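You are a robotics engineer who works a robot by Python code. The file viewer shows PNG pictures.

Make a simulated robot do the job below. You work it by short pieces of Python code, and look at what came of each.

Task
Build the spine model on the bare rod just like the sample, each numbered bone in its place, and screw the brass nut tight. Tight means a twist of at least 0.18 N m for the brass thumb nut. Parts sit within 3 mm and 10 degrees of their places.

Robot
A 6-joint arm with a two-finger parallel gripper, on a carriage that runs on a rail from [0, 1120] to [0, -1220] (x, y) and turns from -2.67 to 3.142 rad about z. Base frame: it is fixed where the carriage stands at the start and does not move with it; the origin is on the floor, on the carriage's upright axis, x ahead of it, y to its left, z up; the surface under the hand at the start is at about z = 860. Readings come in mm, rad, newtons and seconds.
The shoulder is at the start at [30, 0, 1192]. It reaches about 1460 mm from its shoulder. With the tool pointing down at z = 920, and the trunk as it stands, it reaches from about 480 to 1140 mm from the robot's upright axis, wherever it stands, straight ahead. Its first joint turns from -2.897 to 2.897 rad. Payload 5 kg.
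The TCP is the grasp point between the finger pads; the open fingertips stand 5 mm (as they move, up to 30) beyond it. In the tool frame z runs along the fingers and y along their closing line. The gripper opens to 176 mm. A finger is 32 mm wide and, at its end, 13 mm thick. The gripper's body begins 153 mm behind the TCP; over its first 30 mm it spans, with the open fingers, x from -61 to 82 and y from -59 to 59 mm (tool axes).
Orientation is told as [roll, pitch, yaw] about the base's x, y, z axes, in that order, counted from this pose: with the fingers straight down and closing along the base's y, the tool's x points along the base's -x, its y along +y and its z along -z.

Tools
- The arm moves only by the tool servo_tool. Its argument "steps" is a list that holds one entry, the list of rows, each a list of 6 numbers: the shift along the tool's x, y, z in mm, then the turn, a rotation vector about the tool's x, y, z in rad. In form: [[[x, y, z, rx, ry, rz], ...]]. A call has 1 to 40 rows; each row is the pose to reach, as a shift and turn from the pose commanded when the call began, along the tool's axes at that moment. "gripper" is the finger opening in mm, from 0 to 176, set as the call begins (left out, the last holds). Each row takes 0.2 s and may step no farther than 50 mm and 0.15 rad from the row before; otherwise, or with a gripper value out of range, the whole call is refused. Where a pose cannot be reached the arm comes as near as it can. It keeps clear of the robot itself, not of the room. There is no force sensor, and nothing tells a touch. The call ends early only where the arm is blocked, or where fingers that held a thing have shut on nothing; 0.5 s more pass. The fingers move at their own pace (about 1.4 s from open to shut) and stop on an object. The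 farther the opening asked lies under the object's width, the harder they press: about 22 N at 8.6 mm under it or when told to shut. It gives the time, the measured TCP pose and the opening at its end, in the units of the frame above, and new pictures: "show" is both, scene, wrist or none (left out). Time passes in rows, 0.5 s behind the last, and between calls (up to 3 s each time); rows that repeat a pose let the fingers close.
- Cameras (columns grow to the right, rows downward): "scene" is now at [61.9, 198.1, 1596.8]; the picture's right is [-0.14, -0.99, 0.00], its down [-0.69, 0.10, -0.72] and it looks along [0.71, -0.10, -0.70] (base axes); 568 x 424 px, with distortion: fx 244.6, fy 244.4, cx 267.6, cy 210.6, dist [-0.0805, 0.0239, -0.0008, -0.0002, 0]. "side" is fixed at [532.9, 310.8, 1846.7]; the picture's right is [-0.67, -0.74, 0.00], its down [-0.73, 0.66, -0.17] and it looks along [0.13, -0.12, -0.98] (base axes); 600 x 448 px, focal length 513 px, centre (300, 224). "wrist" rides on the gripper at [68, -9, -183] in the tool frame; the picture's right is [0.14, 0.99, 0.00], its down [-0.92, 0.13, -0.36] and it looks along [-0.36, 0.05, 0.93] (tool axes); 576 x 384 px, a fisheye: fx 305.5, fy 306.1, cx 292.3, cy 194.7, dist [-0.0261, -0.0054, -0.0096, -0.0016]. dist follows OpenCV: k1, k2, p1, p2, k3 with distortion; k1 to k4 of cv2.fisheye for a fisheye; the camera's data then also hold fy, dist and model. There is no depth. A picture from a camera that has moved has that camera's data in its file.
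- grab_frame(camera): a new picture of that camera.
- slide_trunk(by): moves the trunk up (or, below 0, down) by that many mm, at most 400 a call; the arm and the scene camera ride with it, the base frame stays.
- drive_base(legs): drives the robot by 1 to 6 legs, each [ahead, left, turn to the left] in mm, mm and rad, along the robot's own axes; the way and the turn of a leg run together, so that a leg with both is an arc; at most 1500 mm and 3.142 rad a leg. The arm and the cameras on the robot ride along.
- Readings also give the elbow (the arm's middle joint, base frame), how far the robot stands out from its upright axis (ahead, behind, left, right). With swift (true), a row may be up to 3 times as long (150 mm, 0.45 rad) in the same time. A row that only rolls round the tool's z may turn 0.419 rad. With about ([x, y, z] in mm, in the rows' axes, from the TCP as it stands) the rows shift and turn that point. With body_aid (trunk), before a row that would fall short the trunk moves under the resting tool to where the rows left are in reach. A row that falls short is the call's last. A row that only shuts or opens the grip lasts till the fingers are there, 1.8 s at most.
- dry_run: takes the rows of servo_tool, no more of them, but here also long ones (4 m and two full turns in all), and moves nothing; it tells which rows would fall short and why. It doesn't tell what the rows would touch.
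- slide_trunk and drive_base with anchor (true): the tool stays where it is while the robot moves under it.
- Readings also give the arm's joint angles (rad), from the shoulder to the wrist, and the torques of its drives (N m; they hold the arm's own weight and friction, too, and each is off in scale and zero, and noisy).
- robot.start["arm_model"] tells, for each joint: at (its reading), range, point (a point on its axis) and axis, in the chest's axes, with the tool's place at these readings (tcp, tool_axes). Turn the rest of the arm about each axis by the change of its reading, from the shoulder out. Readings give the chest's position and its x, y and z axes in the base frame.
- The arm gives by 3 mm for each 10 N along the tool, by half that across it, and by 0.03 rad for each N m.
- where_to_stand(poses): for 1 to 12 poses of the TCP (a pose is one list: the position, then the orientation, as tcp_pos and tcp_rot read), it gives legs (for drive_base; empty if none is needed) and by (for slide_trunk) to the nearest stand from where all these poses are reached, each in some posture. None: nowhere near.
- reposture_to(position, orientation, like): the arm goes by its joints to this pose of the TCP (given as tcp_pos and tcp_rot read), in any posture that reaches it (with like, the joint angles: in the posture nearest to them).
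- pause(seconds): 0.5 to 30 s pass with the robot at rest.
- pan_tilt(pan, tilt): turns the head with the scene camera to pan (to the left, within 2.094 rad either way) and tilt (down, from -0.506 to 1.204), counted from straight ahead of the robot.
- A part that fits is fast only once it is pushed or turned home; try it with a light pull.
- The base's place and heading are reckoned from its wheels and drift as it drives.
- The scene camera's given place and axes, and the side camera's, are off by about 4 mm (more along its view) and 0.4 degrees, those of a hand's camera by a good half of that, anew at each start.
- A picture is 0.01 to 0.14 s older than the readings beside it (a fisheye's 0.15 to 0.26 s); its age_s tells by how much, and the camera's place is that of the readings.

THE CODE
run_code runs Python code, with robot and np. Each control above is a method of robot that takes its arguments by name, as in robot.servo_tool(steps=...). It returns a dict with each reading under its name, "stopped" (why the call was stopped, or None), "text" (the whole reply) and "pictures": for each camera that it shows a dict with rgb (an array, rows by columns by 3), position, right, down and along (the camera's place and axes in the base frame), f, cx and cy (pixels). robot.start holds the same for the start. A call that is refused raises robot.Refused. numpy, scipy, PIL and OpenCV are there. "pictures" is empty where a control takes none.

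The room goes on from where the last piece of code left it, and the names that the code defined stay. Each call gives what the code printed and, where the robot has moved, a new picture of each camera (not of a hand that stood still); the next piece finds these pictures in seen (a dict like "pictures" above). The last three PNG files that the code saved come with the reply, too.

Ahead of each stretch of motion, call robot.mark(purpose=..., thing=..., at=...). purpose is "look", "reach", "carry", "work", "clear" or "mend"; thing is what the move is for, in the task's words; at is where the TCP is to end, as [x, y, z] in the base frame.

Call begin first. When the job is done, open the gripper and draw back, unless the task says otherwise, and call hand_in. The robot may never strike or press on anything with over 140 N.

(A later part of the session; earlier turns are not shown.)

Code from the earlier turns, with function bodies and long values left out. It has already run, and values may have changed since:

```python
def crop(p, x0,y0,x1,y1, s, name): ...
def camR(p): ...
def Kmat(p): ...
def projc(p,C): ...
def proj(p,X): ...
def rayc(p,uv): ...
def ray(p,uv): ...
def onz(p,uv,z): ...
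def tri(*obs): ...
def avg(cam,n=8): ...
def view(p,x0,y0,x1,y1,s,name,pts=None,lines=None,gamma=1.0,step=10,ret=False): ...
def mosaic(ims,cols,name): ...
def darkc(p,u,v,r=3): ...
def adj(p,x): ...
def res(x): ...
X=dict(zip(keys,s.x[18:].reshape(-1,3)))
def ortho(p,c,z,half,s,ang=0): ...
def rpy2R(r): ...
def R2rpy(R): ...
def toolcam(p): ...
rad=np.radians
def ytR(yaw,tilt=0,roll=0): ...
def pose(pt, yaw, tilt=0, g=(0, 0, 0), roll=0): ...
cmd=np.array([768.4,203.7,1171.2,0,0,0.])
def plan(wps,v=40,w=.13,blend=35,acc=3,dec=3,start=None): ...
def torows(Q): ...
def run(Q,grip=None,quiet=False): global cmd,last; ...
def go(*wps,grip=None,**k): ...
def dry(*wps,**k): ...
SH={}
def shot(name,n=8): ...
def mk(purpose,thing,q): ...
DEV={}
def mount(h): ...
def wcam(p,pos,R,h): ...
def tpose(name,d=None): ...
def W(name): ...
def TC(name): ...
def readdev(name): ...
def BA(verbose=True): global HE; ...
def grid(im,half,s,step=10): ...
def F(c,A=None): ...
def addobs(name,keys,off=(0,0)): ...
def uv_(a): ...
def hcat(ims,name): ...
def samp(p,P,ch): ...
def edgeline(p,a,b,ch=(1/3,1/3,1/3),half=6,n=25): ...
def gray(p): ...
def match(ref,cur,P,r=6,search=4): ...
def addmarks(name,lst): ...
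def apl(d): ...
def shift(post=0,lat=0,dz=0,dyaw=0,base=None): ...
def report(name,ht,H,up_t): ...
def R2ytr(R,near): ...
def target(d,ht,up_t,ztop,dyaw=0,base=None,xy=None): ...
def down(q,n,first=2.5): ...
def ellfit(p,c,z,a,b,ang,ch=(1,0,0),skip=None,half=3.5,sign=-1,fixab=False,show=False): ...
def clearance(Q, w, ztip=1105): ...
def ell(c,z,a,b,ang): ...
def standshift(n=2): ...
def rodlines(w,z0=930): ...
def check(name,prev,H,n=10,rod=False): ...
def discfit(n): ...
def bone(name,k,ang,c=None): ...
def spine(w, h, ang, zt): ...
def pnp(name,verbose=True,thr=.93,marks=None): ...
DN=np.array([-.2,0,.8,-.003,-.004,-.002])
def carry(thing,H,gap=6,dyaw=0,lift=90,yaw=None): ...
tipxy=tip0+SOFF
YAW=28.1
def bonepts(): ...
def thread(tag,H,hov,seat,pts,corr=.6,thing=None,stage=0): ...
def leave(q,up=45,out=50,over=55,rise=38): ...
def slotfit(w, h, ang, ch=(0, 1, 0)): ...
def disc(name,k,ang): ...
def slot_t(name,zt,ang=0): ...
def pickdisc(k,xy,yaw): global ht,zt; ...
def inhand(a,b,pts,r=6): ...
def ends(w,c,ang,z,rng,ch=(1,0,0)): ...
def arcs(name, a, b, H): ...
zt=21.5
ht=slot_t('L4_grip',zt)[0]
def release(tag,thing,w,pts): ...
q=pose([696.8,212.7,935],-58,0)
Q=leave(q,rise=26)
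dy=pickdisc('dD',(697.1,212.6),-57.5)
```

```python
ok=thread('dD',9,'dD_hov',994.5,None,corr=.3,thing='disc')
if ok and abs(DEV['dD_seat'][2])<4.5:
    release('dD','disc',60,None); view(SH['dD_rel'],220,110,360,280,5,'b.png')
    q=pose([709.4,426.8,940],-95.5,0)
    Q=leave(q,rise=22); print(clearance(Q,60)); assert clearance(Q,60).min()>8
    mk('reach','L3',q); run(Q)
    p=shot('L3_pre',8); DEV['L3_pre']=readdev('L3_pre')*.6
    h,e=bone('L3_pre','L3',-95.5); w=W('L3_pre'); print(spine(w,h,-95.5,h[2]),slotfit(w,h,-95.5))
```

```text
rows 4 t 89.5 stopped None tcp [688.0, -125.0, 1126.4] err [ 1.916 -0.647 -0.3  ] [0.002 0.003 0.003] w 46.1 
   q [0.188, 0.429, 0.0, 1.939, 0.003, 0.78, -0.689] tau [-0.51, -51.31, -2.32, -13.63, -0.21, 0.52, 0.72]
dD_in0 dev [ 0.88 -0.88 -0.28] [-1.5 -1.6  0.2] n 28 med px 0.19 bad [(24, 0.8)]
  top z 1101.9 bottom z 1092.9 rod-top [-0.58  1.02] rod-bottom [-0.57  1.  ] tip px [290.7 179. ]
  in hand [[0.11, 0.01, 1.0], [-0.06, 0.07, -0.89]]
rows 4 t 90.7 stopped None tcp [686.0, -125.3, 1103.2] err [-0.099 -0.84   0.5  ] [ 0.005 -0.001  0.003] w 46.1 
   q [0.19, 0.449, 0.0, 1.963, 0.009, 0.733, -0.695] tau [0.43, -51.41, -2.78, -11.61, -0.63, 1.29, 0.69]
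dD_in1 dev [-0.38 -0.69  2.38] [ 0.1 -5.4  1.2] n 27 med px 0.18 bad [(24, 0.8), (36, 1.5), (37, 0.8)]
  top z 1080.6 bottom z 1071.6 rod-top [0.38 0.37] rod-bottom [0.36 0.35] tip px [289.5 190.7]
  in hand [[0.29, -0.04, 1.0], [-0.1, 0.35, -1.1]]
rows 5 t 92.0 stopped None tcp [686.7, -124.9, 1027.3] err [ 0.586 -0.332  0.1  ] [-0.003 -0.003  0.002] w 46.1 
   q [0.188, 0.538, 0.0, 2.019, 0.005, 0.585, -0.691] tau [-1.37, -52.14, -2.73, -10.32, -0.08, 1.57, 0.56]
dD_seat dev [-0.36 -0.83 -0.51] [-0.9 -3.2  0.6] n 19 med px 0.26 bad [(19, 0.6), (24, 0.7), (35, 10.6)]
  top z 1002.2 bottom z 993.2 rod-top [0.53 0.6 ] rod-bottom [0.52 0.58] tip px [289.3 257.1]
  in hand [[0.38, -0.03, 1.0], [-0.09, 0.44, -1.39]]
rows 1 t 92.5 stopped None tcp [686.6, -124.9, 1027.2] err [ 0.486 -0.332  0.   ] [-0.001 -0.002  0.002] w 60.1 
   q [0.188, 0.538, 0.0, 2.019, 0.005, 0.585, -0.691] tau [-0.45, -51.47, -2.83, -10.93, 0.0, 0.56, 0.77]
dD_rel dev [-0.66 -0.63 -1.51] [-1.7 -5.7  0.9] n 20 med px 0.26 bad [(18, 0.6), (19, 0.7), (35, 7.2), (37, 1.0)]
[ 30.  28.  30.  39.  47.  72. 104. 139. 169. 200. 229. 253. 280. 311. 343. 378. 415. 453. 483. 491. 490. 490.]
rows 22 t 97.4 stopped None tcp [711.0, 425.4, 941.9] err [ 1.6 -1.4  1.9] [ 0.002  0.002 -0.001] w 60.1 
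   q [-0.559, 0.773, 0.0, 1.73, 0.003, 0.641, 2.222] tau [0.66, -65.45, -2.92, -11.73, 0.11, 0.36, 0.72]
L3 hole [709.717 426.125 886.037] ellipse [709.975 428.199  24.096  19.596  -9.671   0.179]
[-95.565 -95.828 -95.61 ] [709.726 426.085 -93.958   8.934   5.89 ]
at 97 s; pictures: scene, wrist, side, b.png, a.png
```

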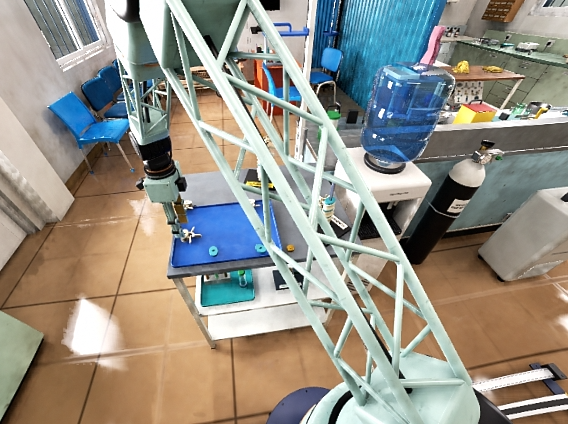

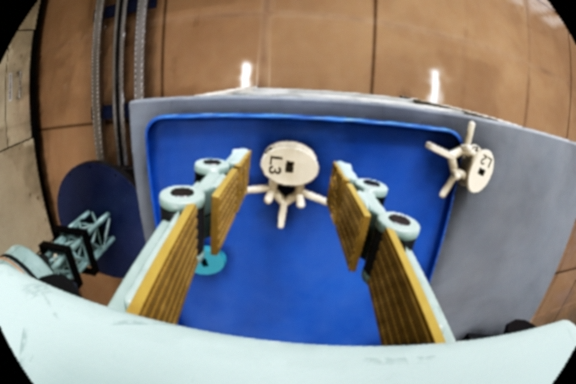

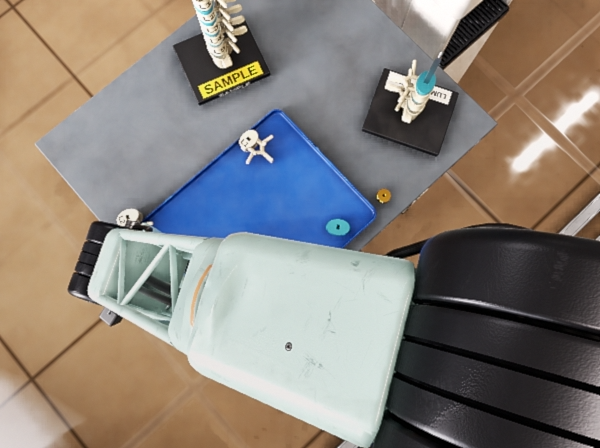

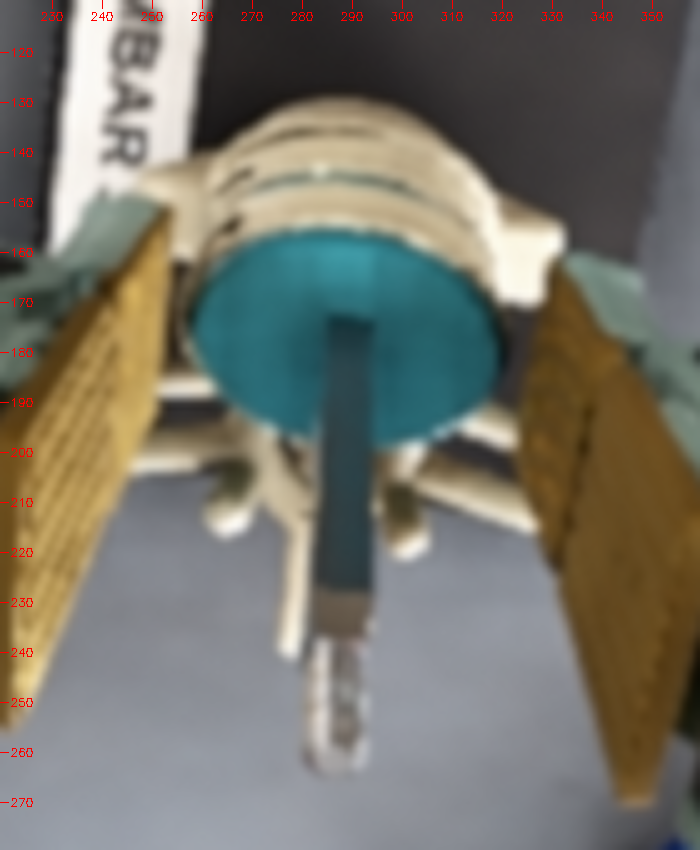

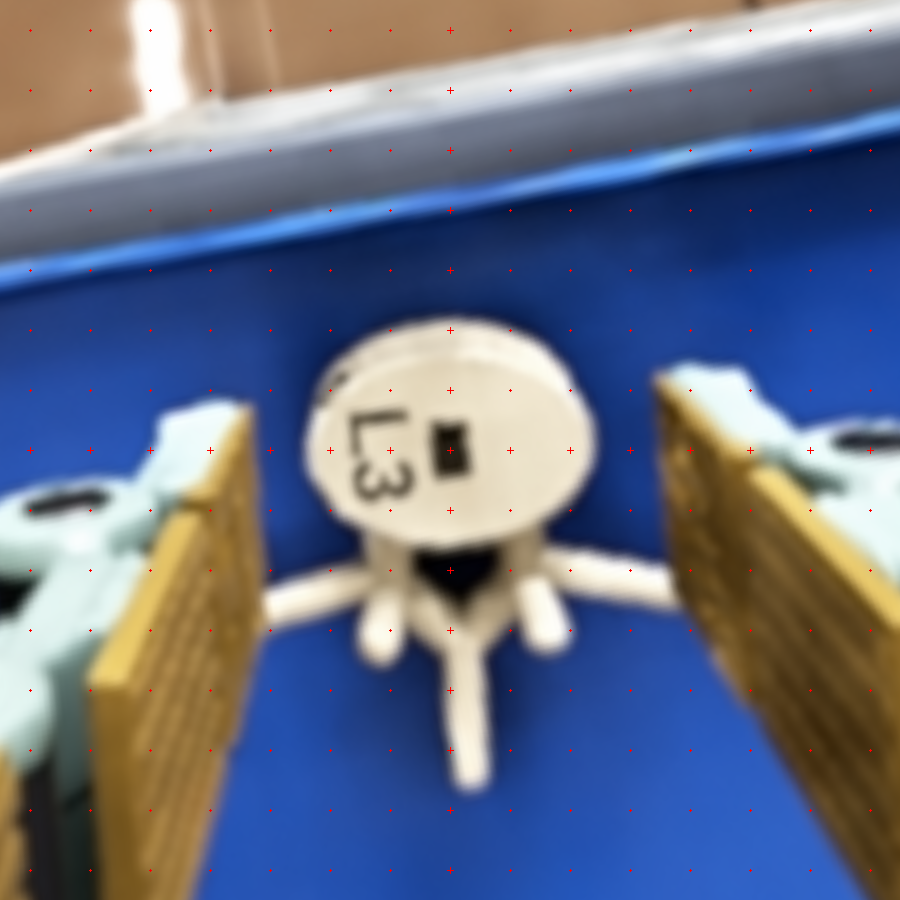

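```python
def pickbone(k,h,yaw,ztcp,wid,ztop):
    global ht,zt
    q=pose([*(h[:2]-1.3*uv_(yaw)),ztcp],yaw,0); mk('reach',k,q); go(q,v=20,acc=2,dec=3)
    shot(k+'_at',4); run([cmd],grip=wid-12); shot(k+'_grip',8)
    zt=(cmd[2]+last['tcp_pos'][2])/2+.3-ztop; ht,s=slot_t(k+'_grip',zt); a=spine(TC(k+'_grip'),ht,180,zt+16)
    print(ht,s,a,inhand(k+'_at',k+'_grip',bonepts()).tolist()); return np.median(a)-180
dy=pickbone('L3',np.array([709.6,426.0]),-95.6,895,48.5,885.8)
if 45<last['width']<51 and abs(dy)<3:
    carry('L3',25,dyaw=dy); print(np.median(standshift(),0)); check('L3_hov',None,25,rod=True); print(inhand('L3_grip','L3_hov',bonepts()))
```

```text
rows 5 t 98.7 stopped None tcp [709.2, 425.1, 894.9] err [-0.527 -2.194 -0.1  ] [0.002 0.002 0.003] w 60.1 
   q [-0.559, 0.827, 0.0, 1.742, 0.005, 0.572, 2.22] tau [-0.22, -69.45, -2.12, -11.36, -0.03, 0.34, 0.52]
rows 1 t 99.5 stopped None tcp [709.1, 425.1, 895.3] err [-0.627 -2.194  0.3  ] [0.002 0.002 0.003] w 47.7 
   q [-0.559, 0.827, 0.0, 1.742, 0.003, 0.572, 2.22] tau [-0.85, -67.11, -2.61, -11.48, -0.07, 0.25, 0.65]
[-0.56  -0.397  9.65 ] [-0.56  -0.397  0.906  9.247  5.973] [179.902 179.97  179.78 ] [[-2.17, 1.08, 0.98], [-1.31, 0.3, 1.0]]
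rows 26 t 104.8 stopped None tcp [685.2, -124.9, 1145.2] err [-0.753 -0.525  2.35 ] [-0.003  0.005  0.   ] w 47.7 
   q [0.187, 0.41, 0.0, 1.925, -0.002, 0.815, -0.675] tau [-0.74, -47.69, -2.28, -14.77, 0.11, 0.4, 0.56]
[-0.56   0.675  1.   ]
L3_hov dev [-0.07 -0.13  1.9 ] [-5.7  2.2 -1.4] n 26 med px 0.17 bad [(36, 0.8)]
  top z 1135.1 bottom z 1110.1 rod-top [0.01 0.17] rod-bottom [0.17 0.15] tip px [289.2 172.4]
[[-0.01 -0.18  0.98]
 [-0.01  0.33  1.  ]]
at 105 s; pictures: scene, wrist, side, a.png
```

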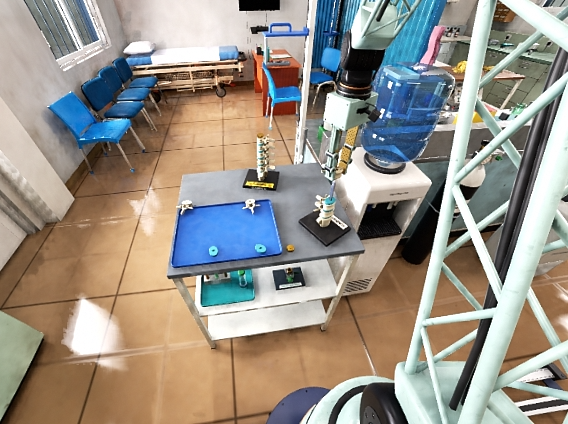

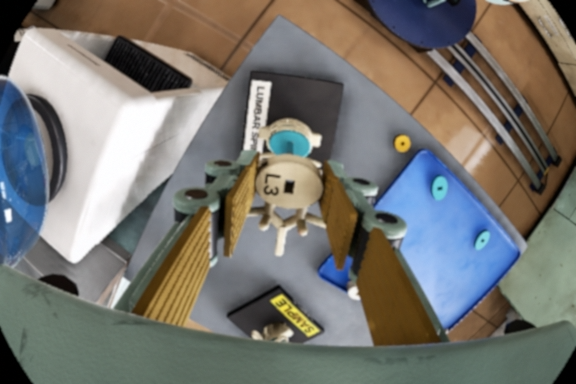

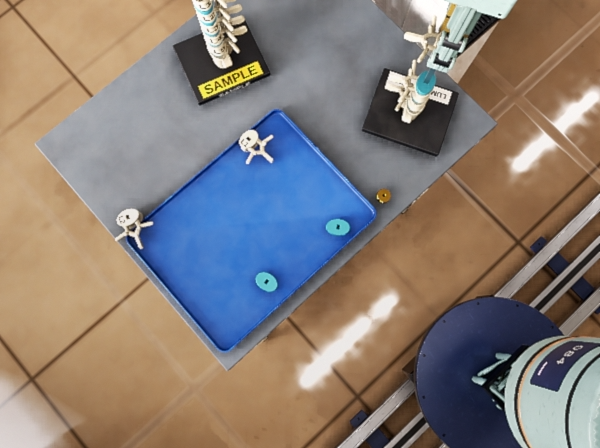

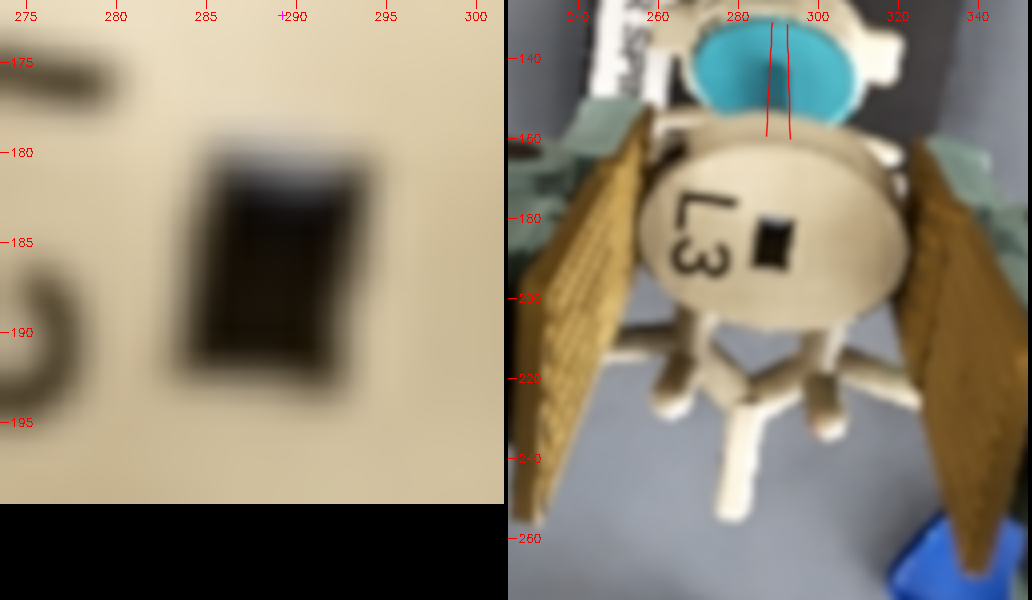

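```python
ok=thread('L3',25,'L3_hov',1003.5,bonepts(),corr=0)
if ok and abs(DEV['L3_seat'][2])<4.5:
    release('L3','L3',60,bonepts()); view(SH['L3_rel'],220,110,360,280,5,'b.png')
    q=pose([624.6,315.8,935],103,0)
    Q=leave(q,rise=38); print(clearance(Q,60)); assert clearance(Q,60).min()>8
    mk('reach','disc',q); run(Q)
    p=shot('dE_pre',8); DEV['dE_pre']=readdev('dE_pre')*.6
    h,e=disc('dE_pre','dE',13)
    mosaic([grid(ortho(W(n),X[k],871,55,4),55,4) for n,k in [('dE_pre','dE'),('dD_pre','dE'),('S_pre','dE'),('dC_pre','dB'),('dA_pre','dB'),('L4_pre','dB')]],3,'a.png')
```

```text
rows 4 t 106.0 stopped None tcp [686.8, -126.3, 1127.2] err [ 0.847 -1.925 -0.65 ] [-0.002 -0.004  0.   ] w 47.7 
   q [0.188, 0.424, 0.0, 1.946, 0.0, 0.773, -0.679] tau [0.51, -49.2, -2.17, -12.02, 0.02, 0.26, 0.74]
L3_in0 dev [-0.08 -1.49 -0.67] [-4.2 -2.6 -2.5] n 26 med px 0.18 bad [(17, 0.7), (18, 1.1), (24, 0.8)]
  top z 1117.5 bottom z 1092.5 rod-top [0.61 1.37] rod-bottom [0.66 1.38] tip px [290.6 180.3]
  in hand [[-0.01, 0.02, 1.0], [-0.07, 0.02, 1.0]]
rows 4 t 107.2 stopped None tcp [685.7, -124.6, 1103.6] err [-0.253 -0.225 -0.25 ] [-0.004 -0.002  0.   ] w 47.7 
   q [0.187, 0.447, 0.0, 1.965, -0.002, 0.731, -0.675] tau [-1.41, -49.36, -2.59, -12.83, 0.04, 0.5, 0.61]
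L3_in1 dev [-0.51 -0.66  1.22] [-5.  -4.6 -2. ] n 25 med px 0.16 bad [(18, 0.6), (24, 0.9), (36, 1.6)]
  top z 1095.4 bottom z 1070.4 rod-top [0.59 0.45] rod-bottom [0.6 0.5] tip px [289.1 190.9]
  in hand [[-0.04, 0.09, 1.0], [-0.03, 0.03, 1.0]]
rows 5 t 108.4 stopped None tcp [686.7, -124.5, 1038.8] err [ 0.747 -0.125  1.45 ] [-0.003 -0.002  0.   ] w 47.7 
   q [0.188, 0.524, 0.0, 2.011, 0.002, 0.611, -0.679] tau [0.81, -52.31, -3.61, -13.26, -0.7, -0.47, 0.6]
L3_seat dev [ 0.   -1.33  2.69] [-3.8 -5.1 -2.4] n 21 med px 0.25 bad [(18, 1.0), (24, 0.8), (35, 4.2), (36, 6.3), (37, 1.4)]
  top z 1030.4 bottom z 1005.4 rod-top [0.44 1.28] rod-bottom [0.43 1.31] tip px [289.8 241.2]
  in hand [[0.0, 0.08, 0.99], [0.06, 0.31, 1.0]]
rows 1 t 109.3 stopped None tcp [686.3, -125.9, 1039.7] err [ 0.347 -1.525  2.35 ] [-0.002 -0.004  0.   ] w 59.6 
   q [0.19, 0.525, 0.0, 2.009, 0.002, 0.609, -0.681] tau [-1.58, -52.78, -2.78, -11.81, 0.01, 0.16, 0.79]
L3_rel dev [ 1.03 -3.09 -0.15] [-2.1 -4.6 -3. ] n 22 med px 0.23 bad [(19, 0.8), (24, 0.8), (35, 1.6), (37, 0.8), (38, 0.7)]
  settled by about -5.4 mm; top z 1025.0 [ 0.34 -2.73]
[ 30.  29.  26.  36.  52.  77. 110. 146. 176. 196. 221. 250. 282. 317. 344. 347. 346. 345.]
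rows 18 t 113.3 stopped None tcp [623.8, 315.2, 937.3] err [-0.8 -0.6  2.3] [-0.003  0.001 -0.005] w 59.6 
   q [-0.49, 0.661, 0.0, 2.046, -0.003, 0.436, -1.3] tau [-1.64, -56.83, -2.54, -8.59, -0.24, 0.61, 0.57]
dE [625.824 314.649 869.816] ell [625.978 315.012  22.877  15.75   11.889   0.106] slot [625.824 314.659 100.654   8.865   5.799]
at 113 s; pictures: scene, wrist, side, b.png, a.png
```

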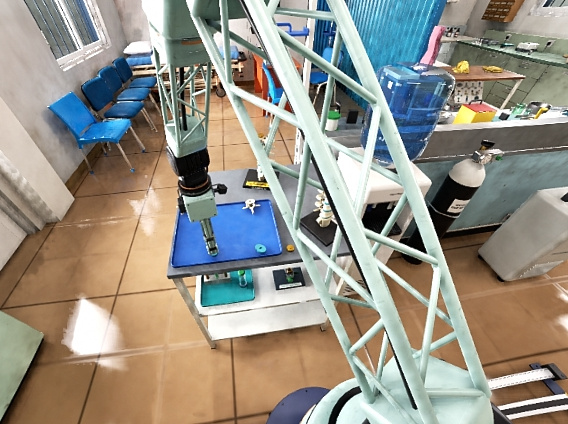

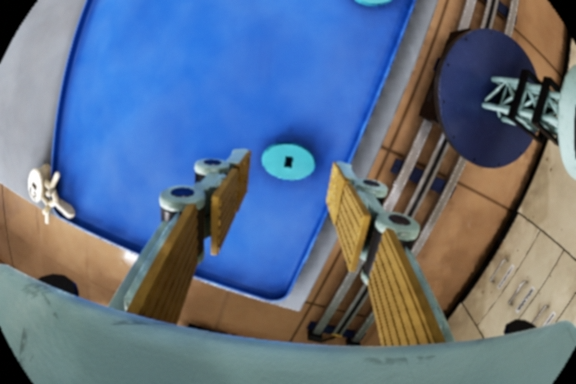

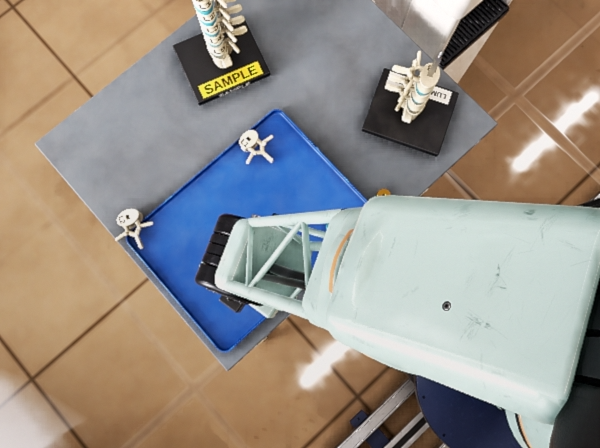

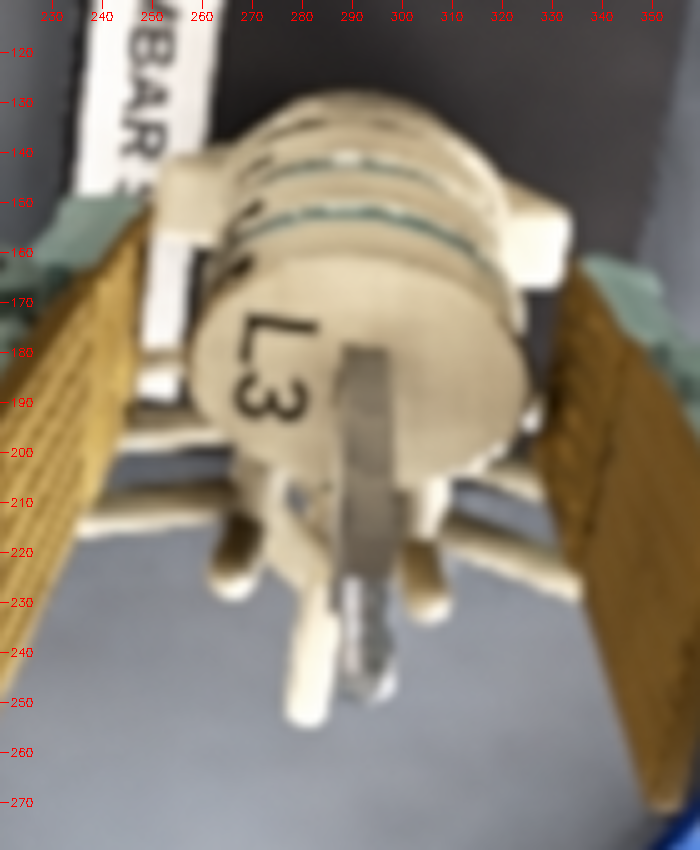

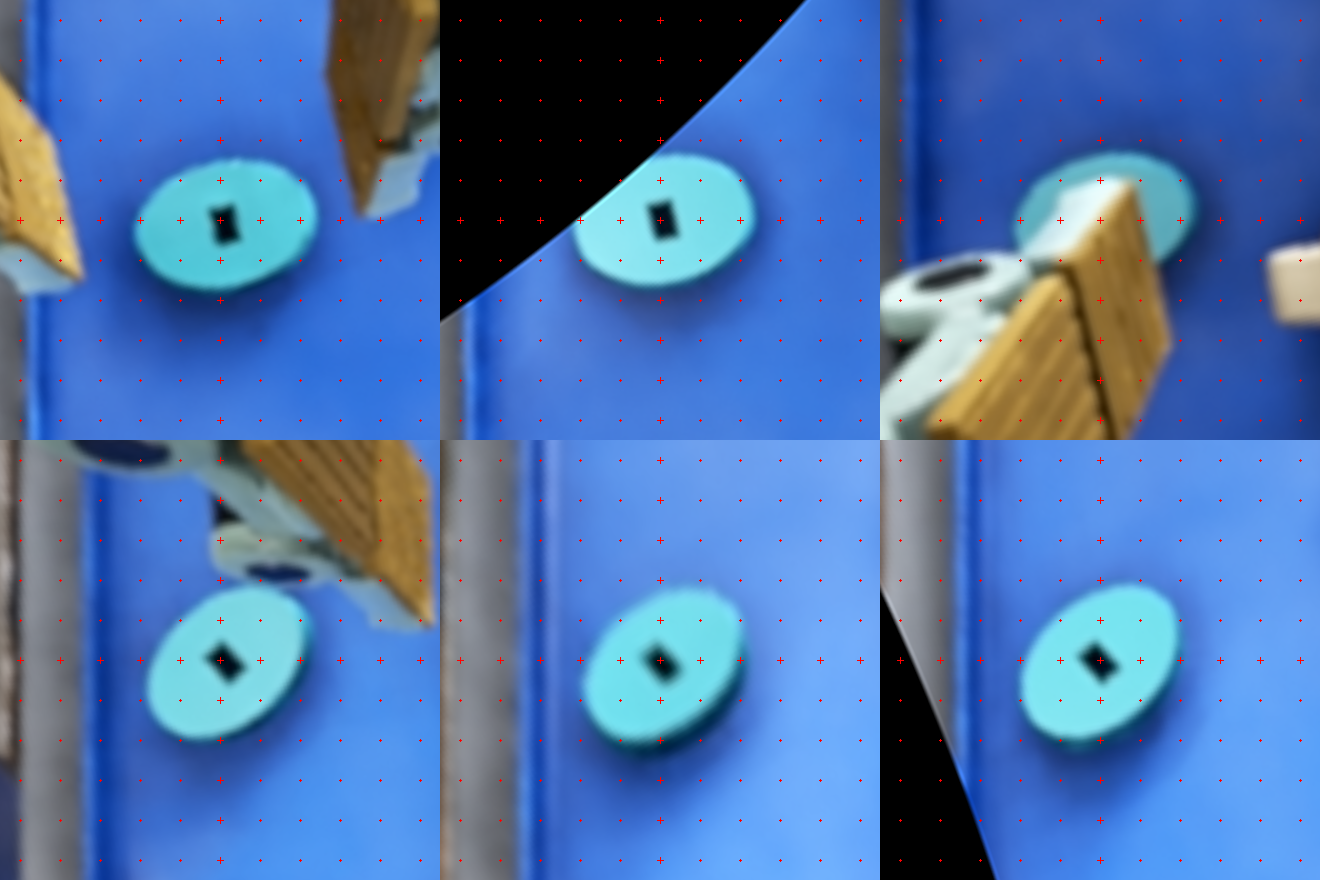

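```python
q=pose([626,315.5,892.8],97.5,0); mk('reach','disc',q)
go(shift(0,0,14,base=q),grip=54,v=14,acc=2,dec=2)
shot('dE_low',6); DEV['dE_low']=readdev('dE_low')*.6
zz=(cmd[2]+last['tcp_pos'][2])/2+.3-869.3; hh,s=slot_t('dE_low',zz,-5); print(hh,s)
view(SH['dE_low'],220,110,400,240,6,'a.png')
```

```text
rows 4 t 114.5 stopped None tcp [626.4, 315.2, 906.8] err [ 0.4 -0.3  0. ] [-0.006 -0.003  0.002] w 53.6 
   q [-0.489, 0.705, 0.0, 2.047, -0.012, 0.389, -1.203] tau [-0.39, -59.05, -2.2, -7.49, -0.07, 0.23, 0.73]
[-1.232  1.861 37.8  ] [-1.232  1.861 -3.97   9.114  5.846]
at 114 s; pictures: scene, wrist, side, a.png
```

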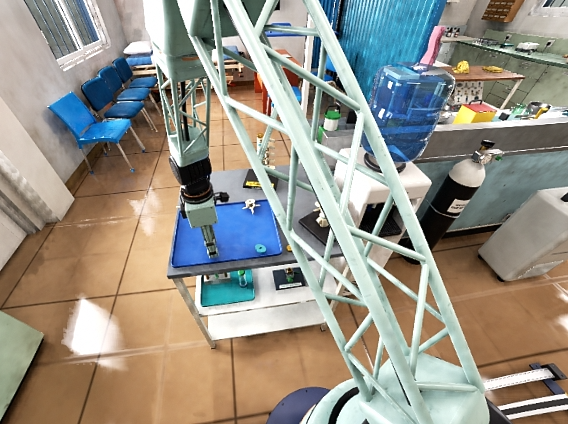

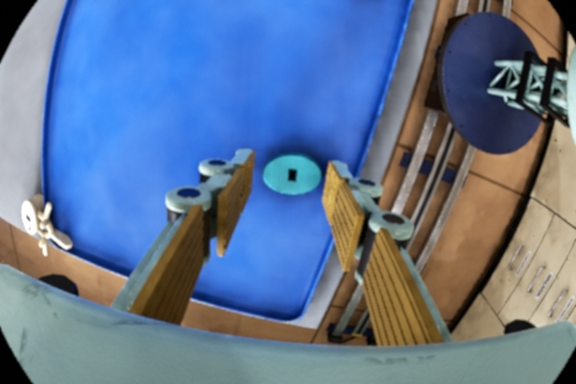

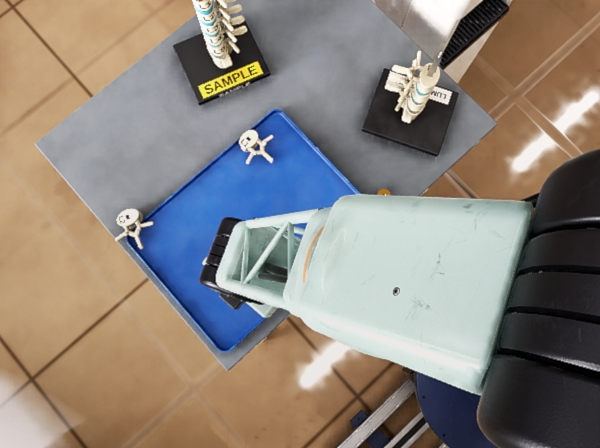

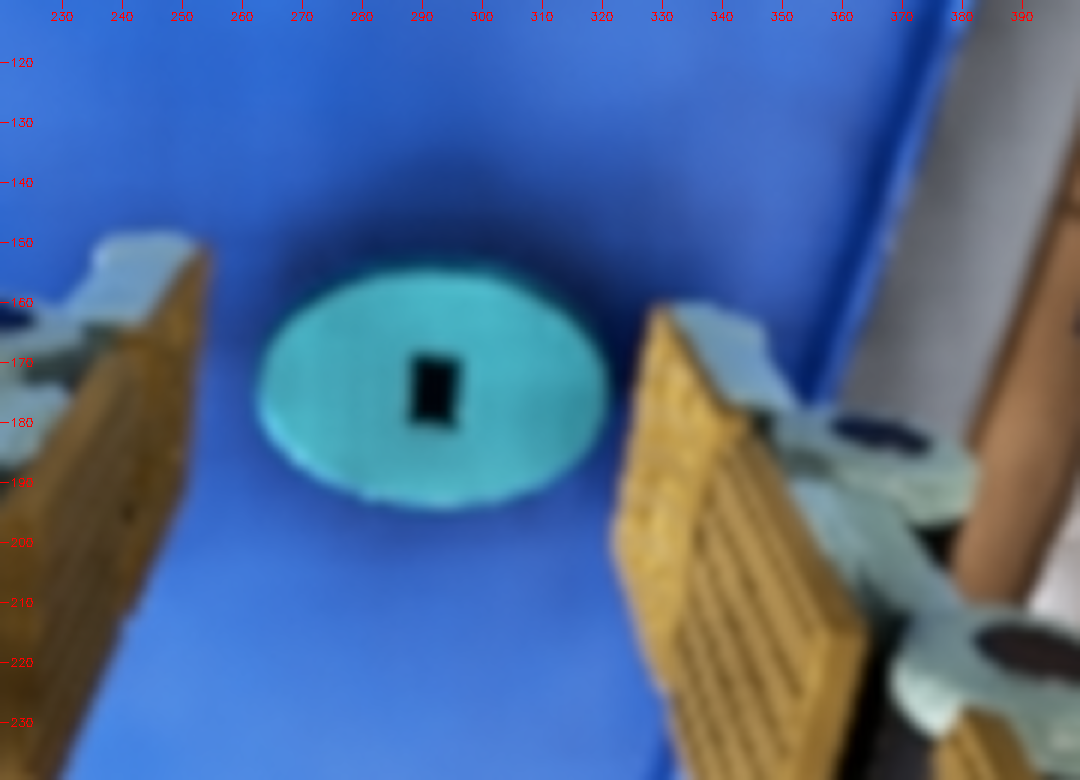

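```python
q=pose([624.7,316.1,892.6],97.5,0); down(q,3,5)
run([cmd],grip=32); shot('dE_grip',8)
zt=(cmd[2]+last['tcp_pos'][2])/2+.4-869; ht,s=slot_t('dE_grip',zt,-4)
e=ellfit(TC('dE_grip'),ht,zt,22.5,16,86,ch=(0,1,0),skip=lambda t:(t<15)|(t>345)|(abs(t-180)<15)); dy=(s[2]+2*(e[4]-90))/3; print(s,e,zt,dy)
view(SH['dE_grip'],220,110,400,240,6,'b.png')
if 43<last['width']<48 and -9<dy<0:
    carry('disc',9,dyaw=dy); print(np.median(standshift(),0)); check('dE_hov',None,9,rod=True); print(discfit('dE_grip'),discfit('dE_hov'))
```

```text
rows 3 t 115.3 stopped None tcp [624.4, 313.8, 893.4] err [-0.3 -2.3  0.8] [-0.003 -0.004  0.004] w 53.6 
   q [-0.489, 0.723, 0.0, 2.056, -0.012, 0.365, -1.204] tau [-1.61, -56.47, -2.58, -7.15, -0.12, 0.14, 0.71]
rows 1 t 116.1 stopped None tcp [624.1, 313.7, 893.3] err [-0.6 -2.4  0.7] [-0.002 -0.     0.002] w 45.6 
   q [-0.489, 0.723, 0.0, 2.056, -0.007, 0.365, -1.211] tau [-0.25, -58.29, -2.42, -7.84, -0.37, 0.21, 0.85]
[-1.536 -0.394 -1.297  9.072  5.923] [-1.832 -0.279 22.441 15.832 84.835  0.092] 24.350000000000023 -3.8756038029364084
rows 21 t 120.7 stopped None tcp [684.8, -124.7, 1140.3] err [-0.27   0.031 -1.25 ] [ 0.003  0.001 -0.001] w 45.6 
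   q [0.188, 0.41, 0.0, 1.93, 0.005, 0.806, -0.614] tau [-0.31, -48.46, -3.05, -12.65, 0.12, 0.34, 0.62]
[-0.555  0.675  1.   ]
dE_hov dev [-0.65 -0.07  0.3 ] [-0.5 -1.2 -3.4] n 24 med px 0.26 bad [(24, 0.8), (36, 1.9)]
  top z 1117.5 bottom z 1108.5 rod-top [ 0.47 -0.23] rod-bottom [ 0.48 -0.26] tip px [288.4 175. ]
[-1.586 -0.38  22.236 16.332 84.413  0.161] [-0.859 -0.21  21.971 16.136 85.342  0.099]
at 121 s; pictures: scene, wrist, side, b.png, a.png
```

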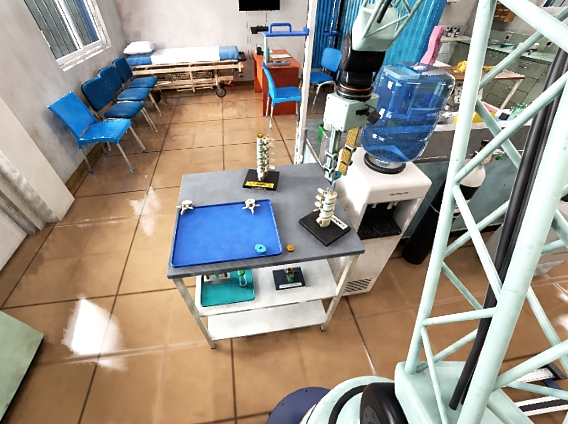

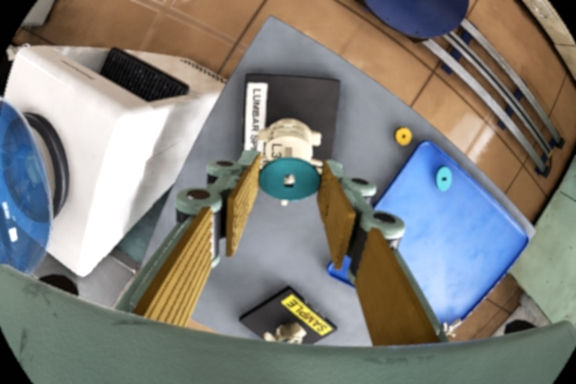

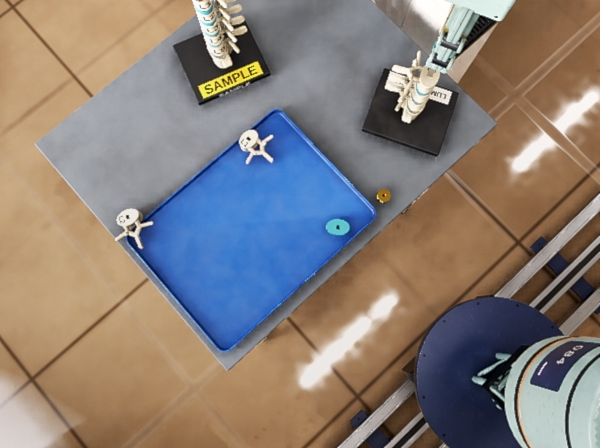

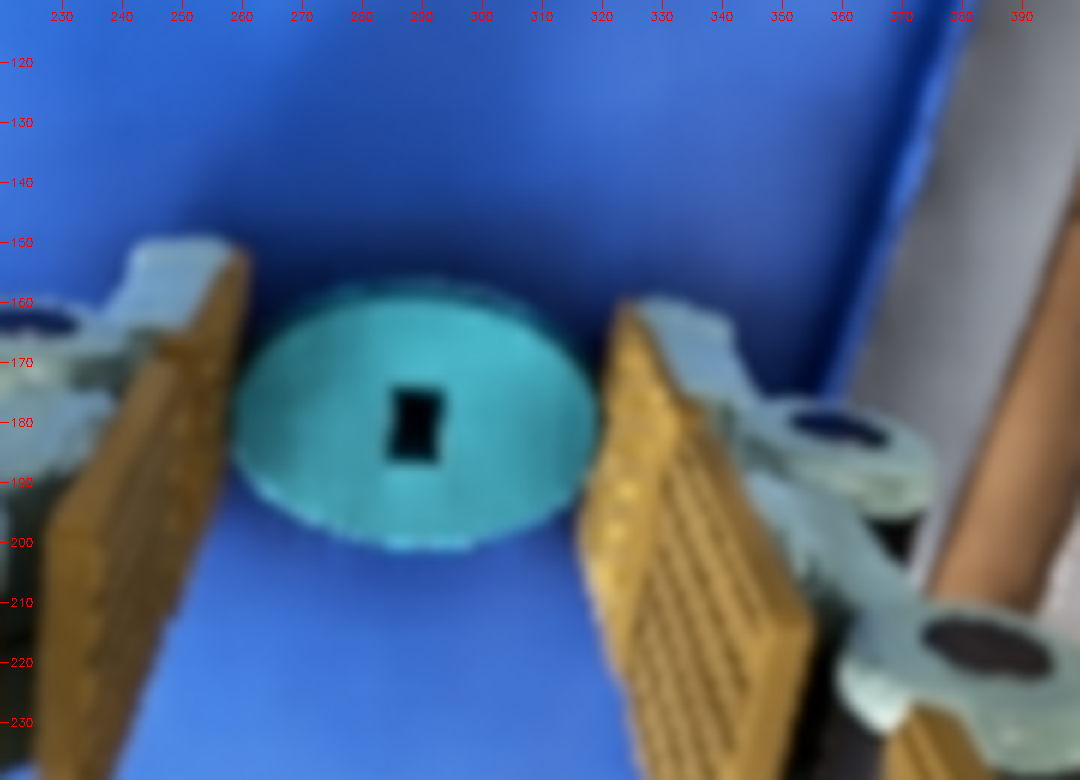

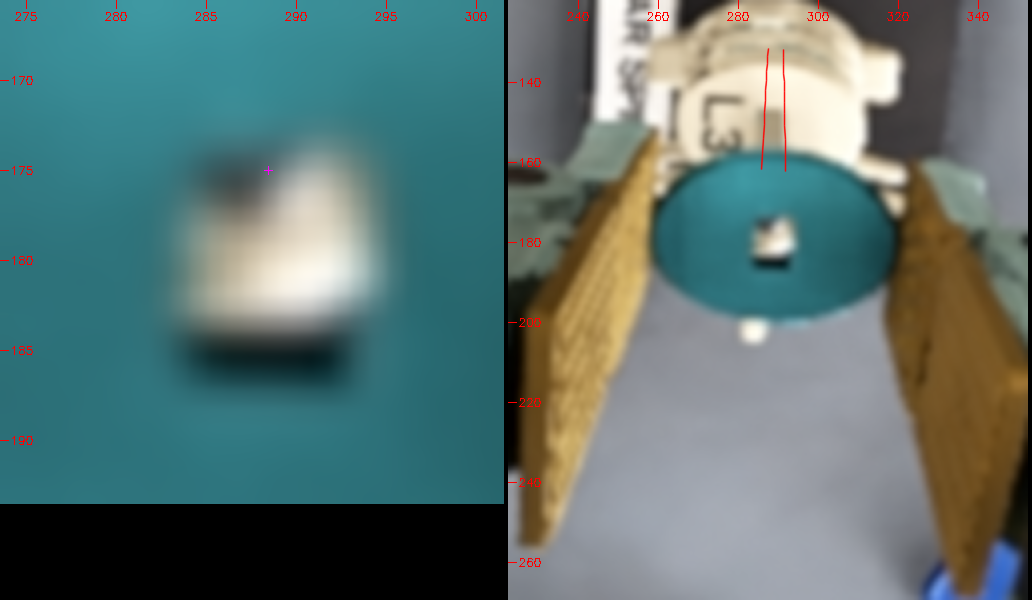

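```python
tipxy[:2]+=-.4*uv_(YAW+90)-.2*uv_(YAW); DN[:2]+=-.4*uv_(YAW+90)-.2*uv_(YAW)
ok=thread('dE',9,'dE_hov',1028.5,None,corr=.6,thing='disc')
if ok and abs(DEV['dE_seat'][2])<4.5:
    release('dE','disc',60,None); view(SH['dE_rel'],220,110,360,280,5,'b.png')
ims=[]
for n in ['S_pre','S_at','L5_pre','L5_at','L3_pre','dD_pre']:
    ims.append(grid(ortho(W(n),X['L2']+np.r_[25*uv_(167),0],X['L2'][2],55,4.3,rad(257)),55,4.3)); print(n,((X['L2']-W(n)['position'])/(W(n)['position'][2]-880))[:2])
mosaic(ims,3,'a.png')
```

```text
rows 4 t 121.8 stopped None tcp [685.6, -125.6, 1126.5] err [ 0.195 -0.595 -0.05 ] [ 0.003  0.001 -0.001] w 45.6 
   q [0.19, 0.426, 0.0, 1.944, 0.005, 0.778, -0.616] tau [-1.09, -48.73, -2.1, -13.8, -0.01, 0.35, 0.72]
dE_in0 dev [-0.61 -0.46  0.16] [ 0.7 -0.2 -3.8] n 25 med px 0.22 bad [(18, 0.7), (36, 1.4)]
  top z 1102.4 bottom z 1093.4 rod-top [0.25 0.1 ] rod-bottom [0.27 0.05] tip px [288.8 181.1]
  in hand [[-0.06, -0.04, 1.0], [0.01, -0.06, 0.1]]
rows 4 t 123.1 stopped None tcp [685.1, -124.8, 1102.5] err [-0.137  0.068 -0.05 ] [ 0.003  0.001 -0.001] w 45.6 
   q [0.19, 0.45, 0.0, 1.965, 0.005, 0.731, -0.616] tau [-0.7, -50.67, -1.64, -12.63, -0.17, 0.45, 0.42]
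dE_in1 dev [-0.85 -0.63 -0.27] [-1.  -5.5 -3.5] n 23 med px 0.26 bad [(24, 0.6), (37, 0.7)]
  top z 1077.9 bottom z 1068.9 rod-top [0.53 0.03] rod-bottom [0.51 0.02] tip px [288.4 193.8]
  in hand [[-0.12, 0.02, 1.0], [-0.02, -0.4, 0.33]]
rows 4 t 124.2 stopped None tcp [685.8, -125.3, 1061.3] err [ 0.73  -0.569  0.25 ] [ 0.002  0.003 -0.001] w 45.6 
   q [0.19, 0.499, 0.0, 1.993, 0.005, 0.658, -0.618] tau [-0.65, -50.24, -1.51, -12.01, -0.38, 0.33, 0.86]
dE_seat dev [-0.37 -1.34 -0.24] [ 0.3 -2.6 -4.7] n 19 med px 0.29 bad [(17, 0.8), (18, 1.1), (24, 1.0), (35, 2.1), (36, 3.4), (37, 1.2)]
  top z 1036.5 bottom z 1027.5 rod-top [0.57 0.62] rod-bottom [0.57 0.59] tip px [289.2 222.8]
  in hand [[0.14, 0.02, 1.0], [-0.1, 0.82, 1.34]]
rows 1 t 124.8 stopped None tcp [685.7, -125.3, 1061.2] err [ 0.63  -0.569  0.15 ] [ 0.003  0.001 -0.001] w 60.2 
   q [0.19, 0.497, 0.0, 1.995, 0.007, 0.654, -0.618] tau [-1.17, -49.48, -3.94, -12.09, -0.22, 0.55, 0.64]
dE_rel dev [-0.05 -1.42 -0.82] [-1.  -0.4 -4.1] n 19 med px 0.29 bad [(18, 1.3), (24, 0.7), (36, 3.9), (37, 1.0)]
S_pre [0.634 0.403]
S_at [0.835 0.537]
L5_pre [0.327 0.131]
L5_at [0.457 0.167]
L3_pre [ 0.755 -0.255]
dD_pre [1.01  0.693]
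at 125 s; pictures: scene, wrist, side, b.png, a.png
```

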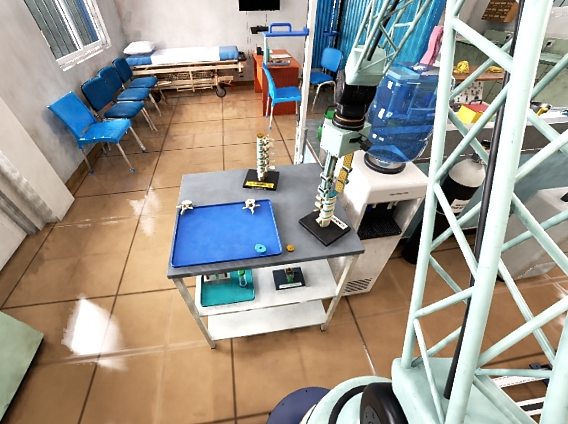

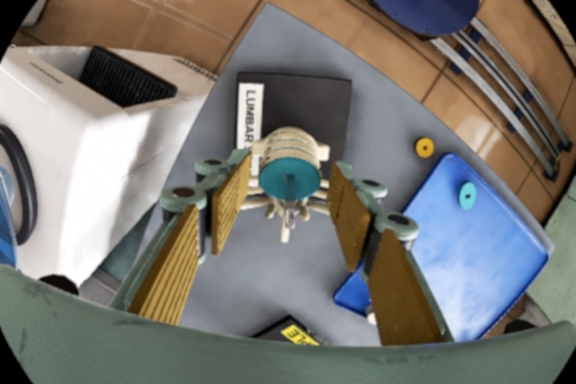

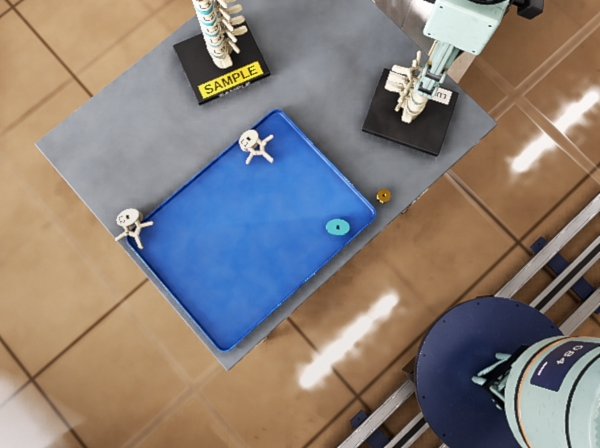

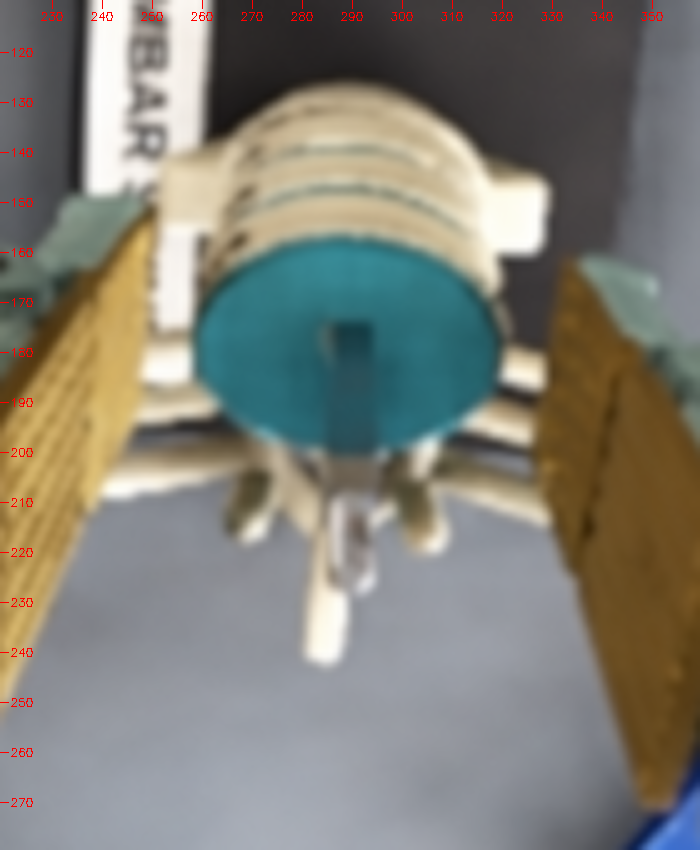

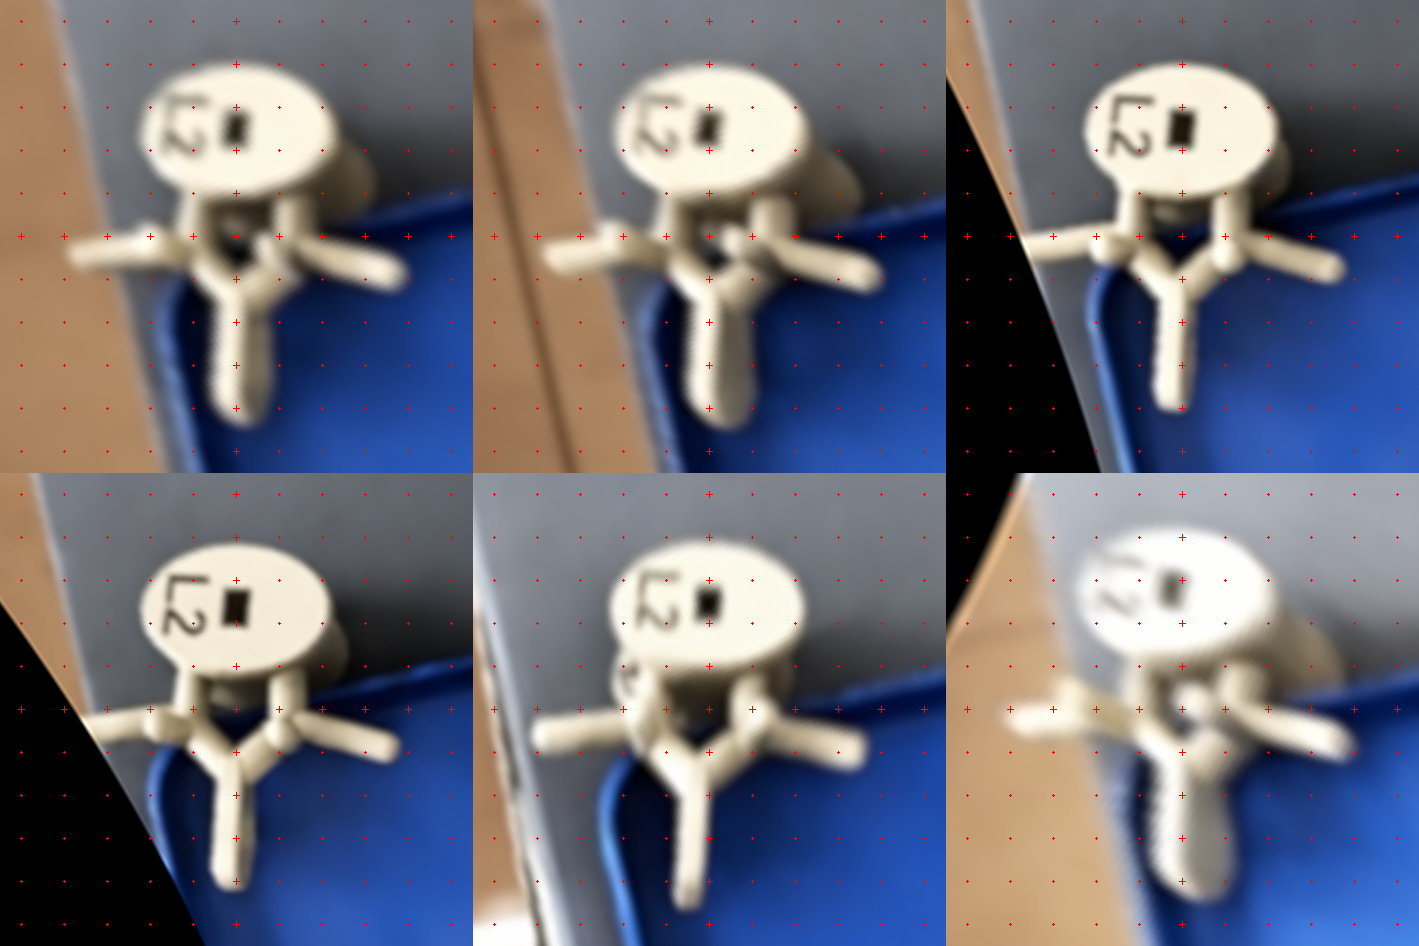

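```python
q=pose(X['L2'],164.2,-7,(-2,0,65))
Q=leave(q,rise=22,over=70); print(clearance(Q,60)); assert clearance(Q,60).min()>8
print(robot.dry_run(steps=[torows(Q)])['text'], np.hypot(Q[:,0]-1030,Q[:,1]-83).min())
mk('reach','L2',q); run(Q)
p=shot('L2_pre',10); DEV['L2_pre']=readdev('L2_pre')*.6
h,e=bone('L2_pre','L2',164.2); w=W('L2_pre'); print(spine(w,h,164.2,h[2]+5),slotfit(w,h,164.2))
```

```text
[ 29.  27.  31.  55.  83. 115. 147. 177. 191. 206. 225. 250. 278. 309. 344. 381. 411. 442. 476. 509. 532. 533. 531. 531.]
every row is in reach 231.65895457968253
rows 24 t 129.9 stopped None tcp [903.1, 428.4, 949.5] err [-0.77  -0.914  1.831] [-0.002  0.004 -0.003] w 59.6 
   q [-0.429, 1.031, 0.0, 1.091, 0.087, 1.119, -2.475] tau [-0.62, -80.64, -1.3, -14.66, 0.12, 1.11, 0.65]
L2 hole [894.377 431.866 883.398] ellipse [894.54  431.758  22.308  16.741  70.609   0.078]
[163.614 163.394 163.759] [894.334 431.852 161.784   8.681   5.211]
at 130 s; pictures: scene, wrist, side, a.png
```

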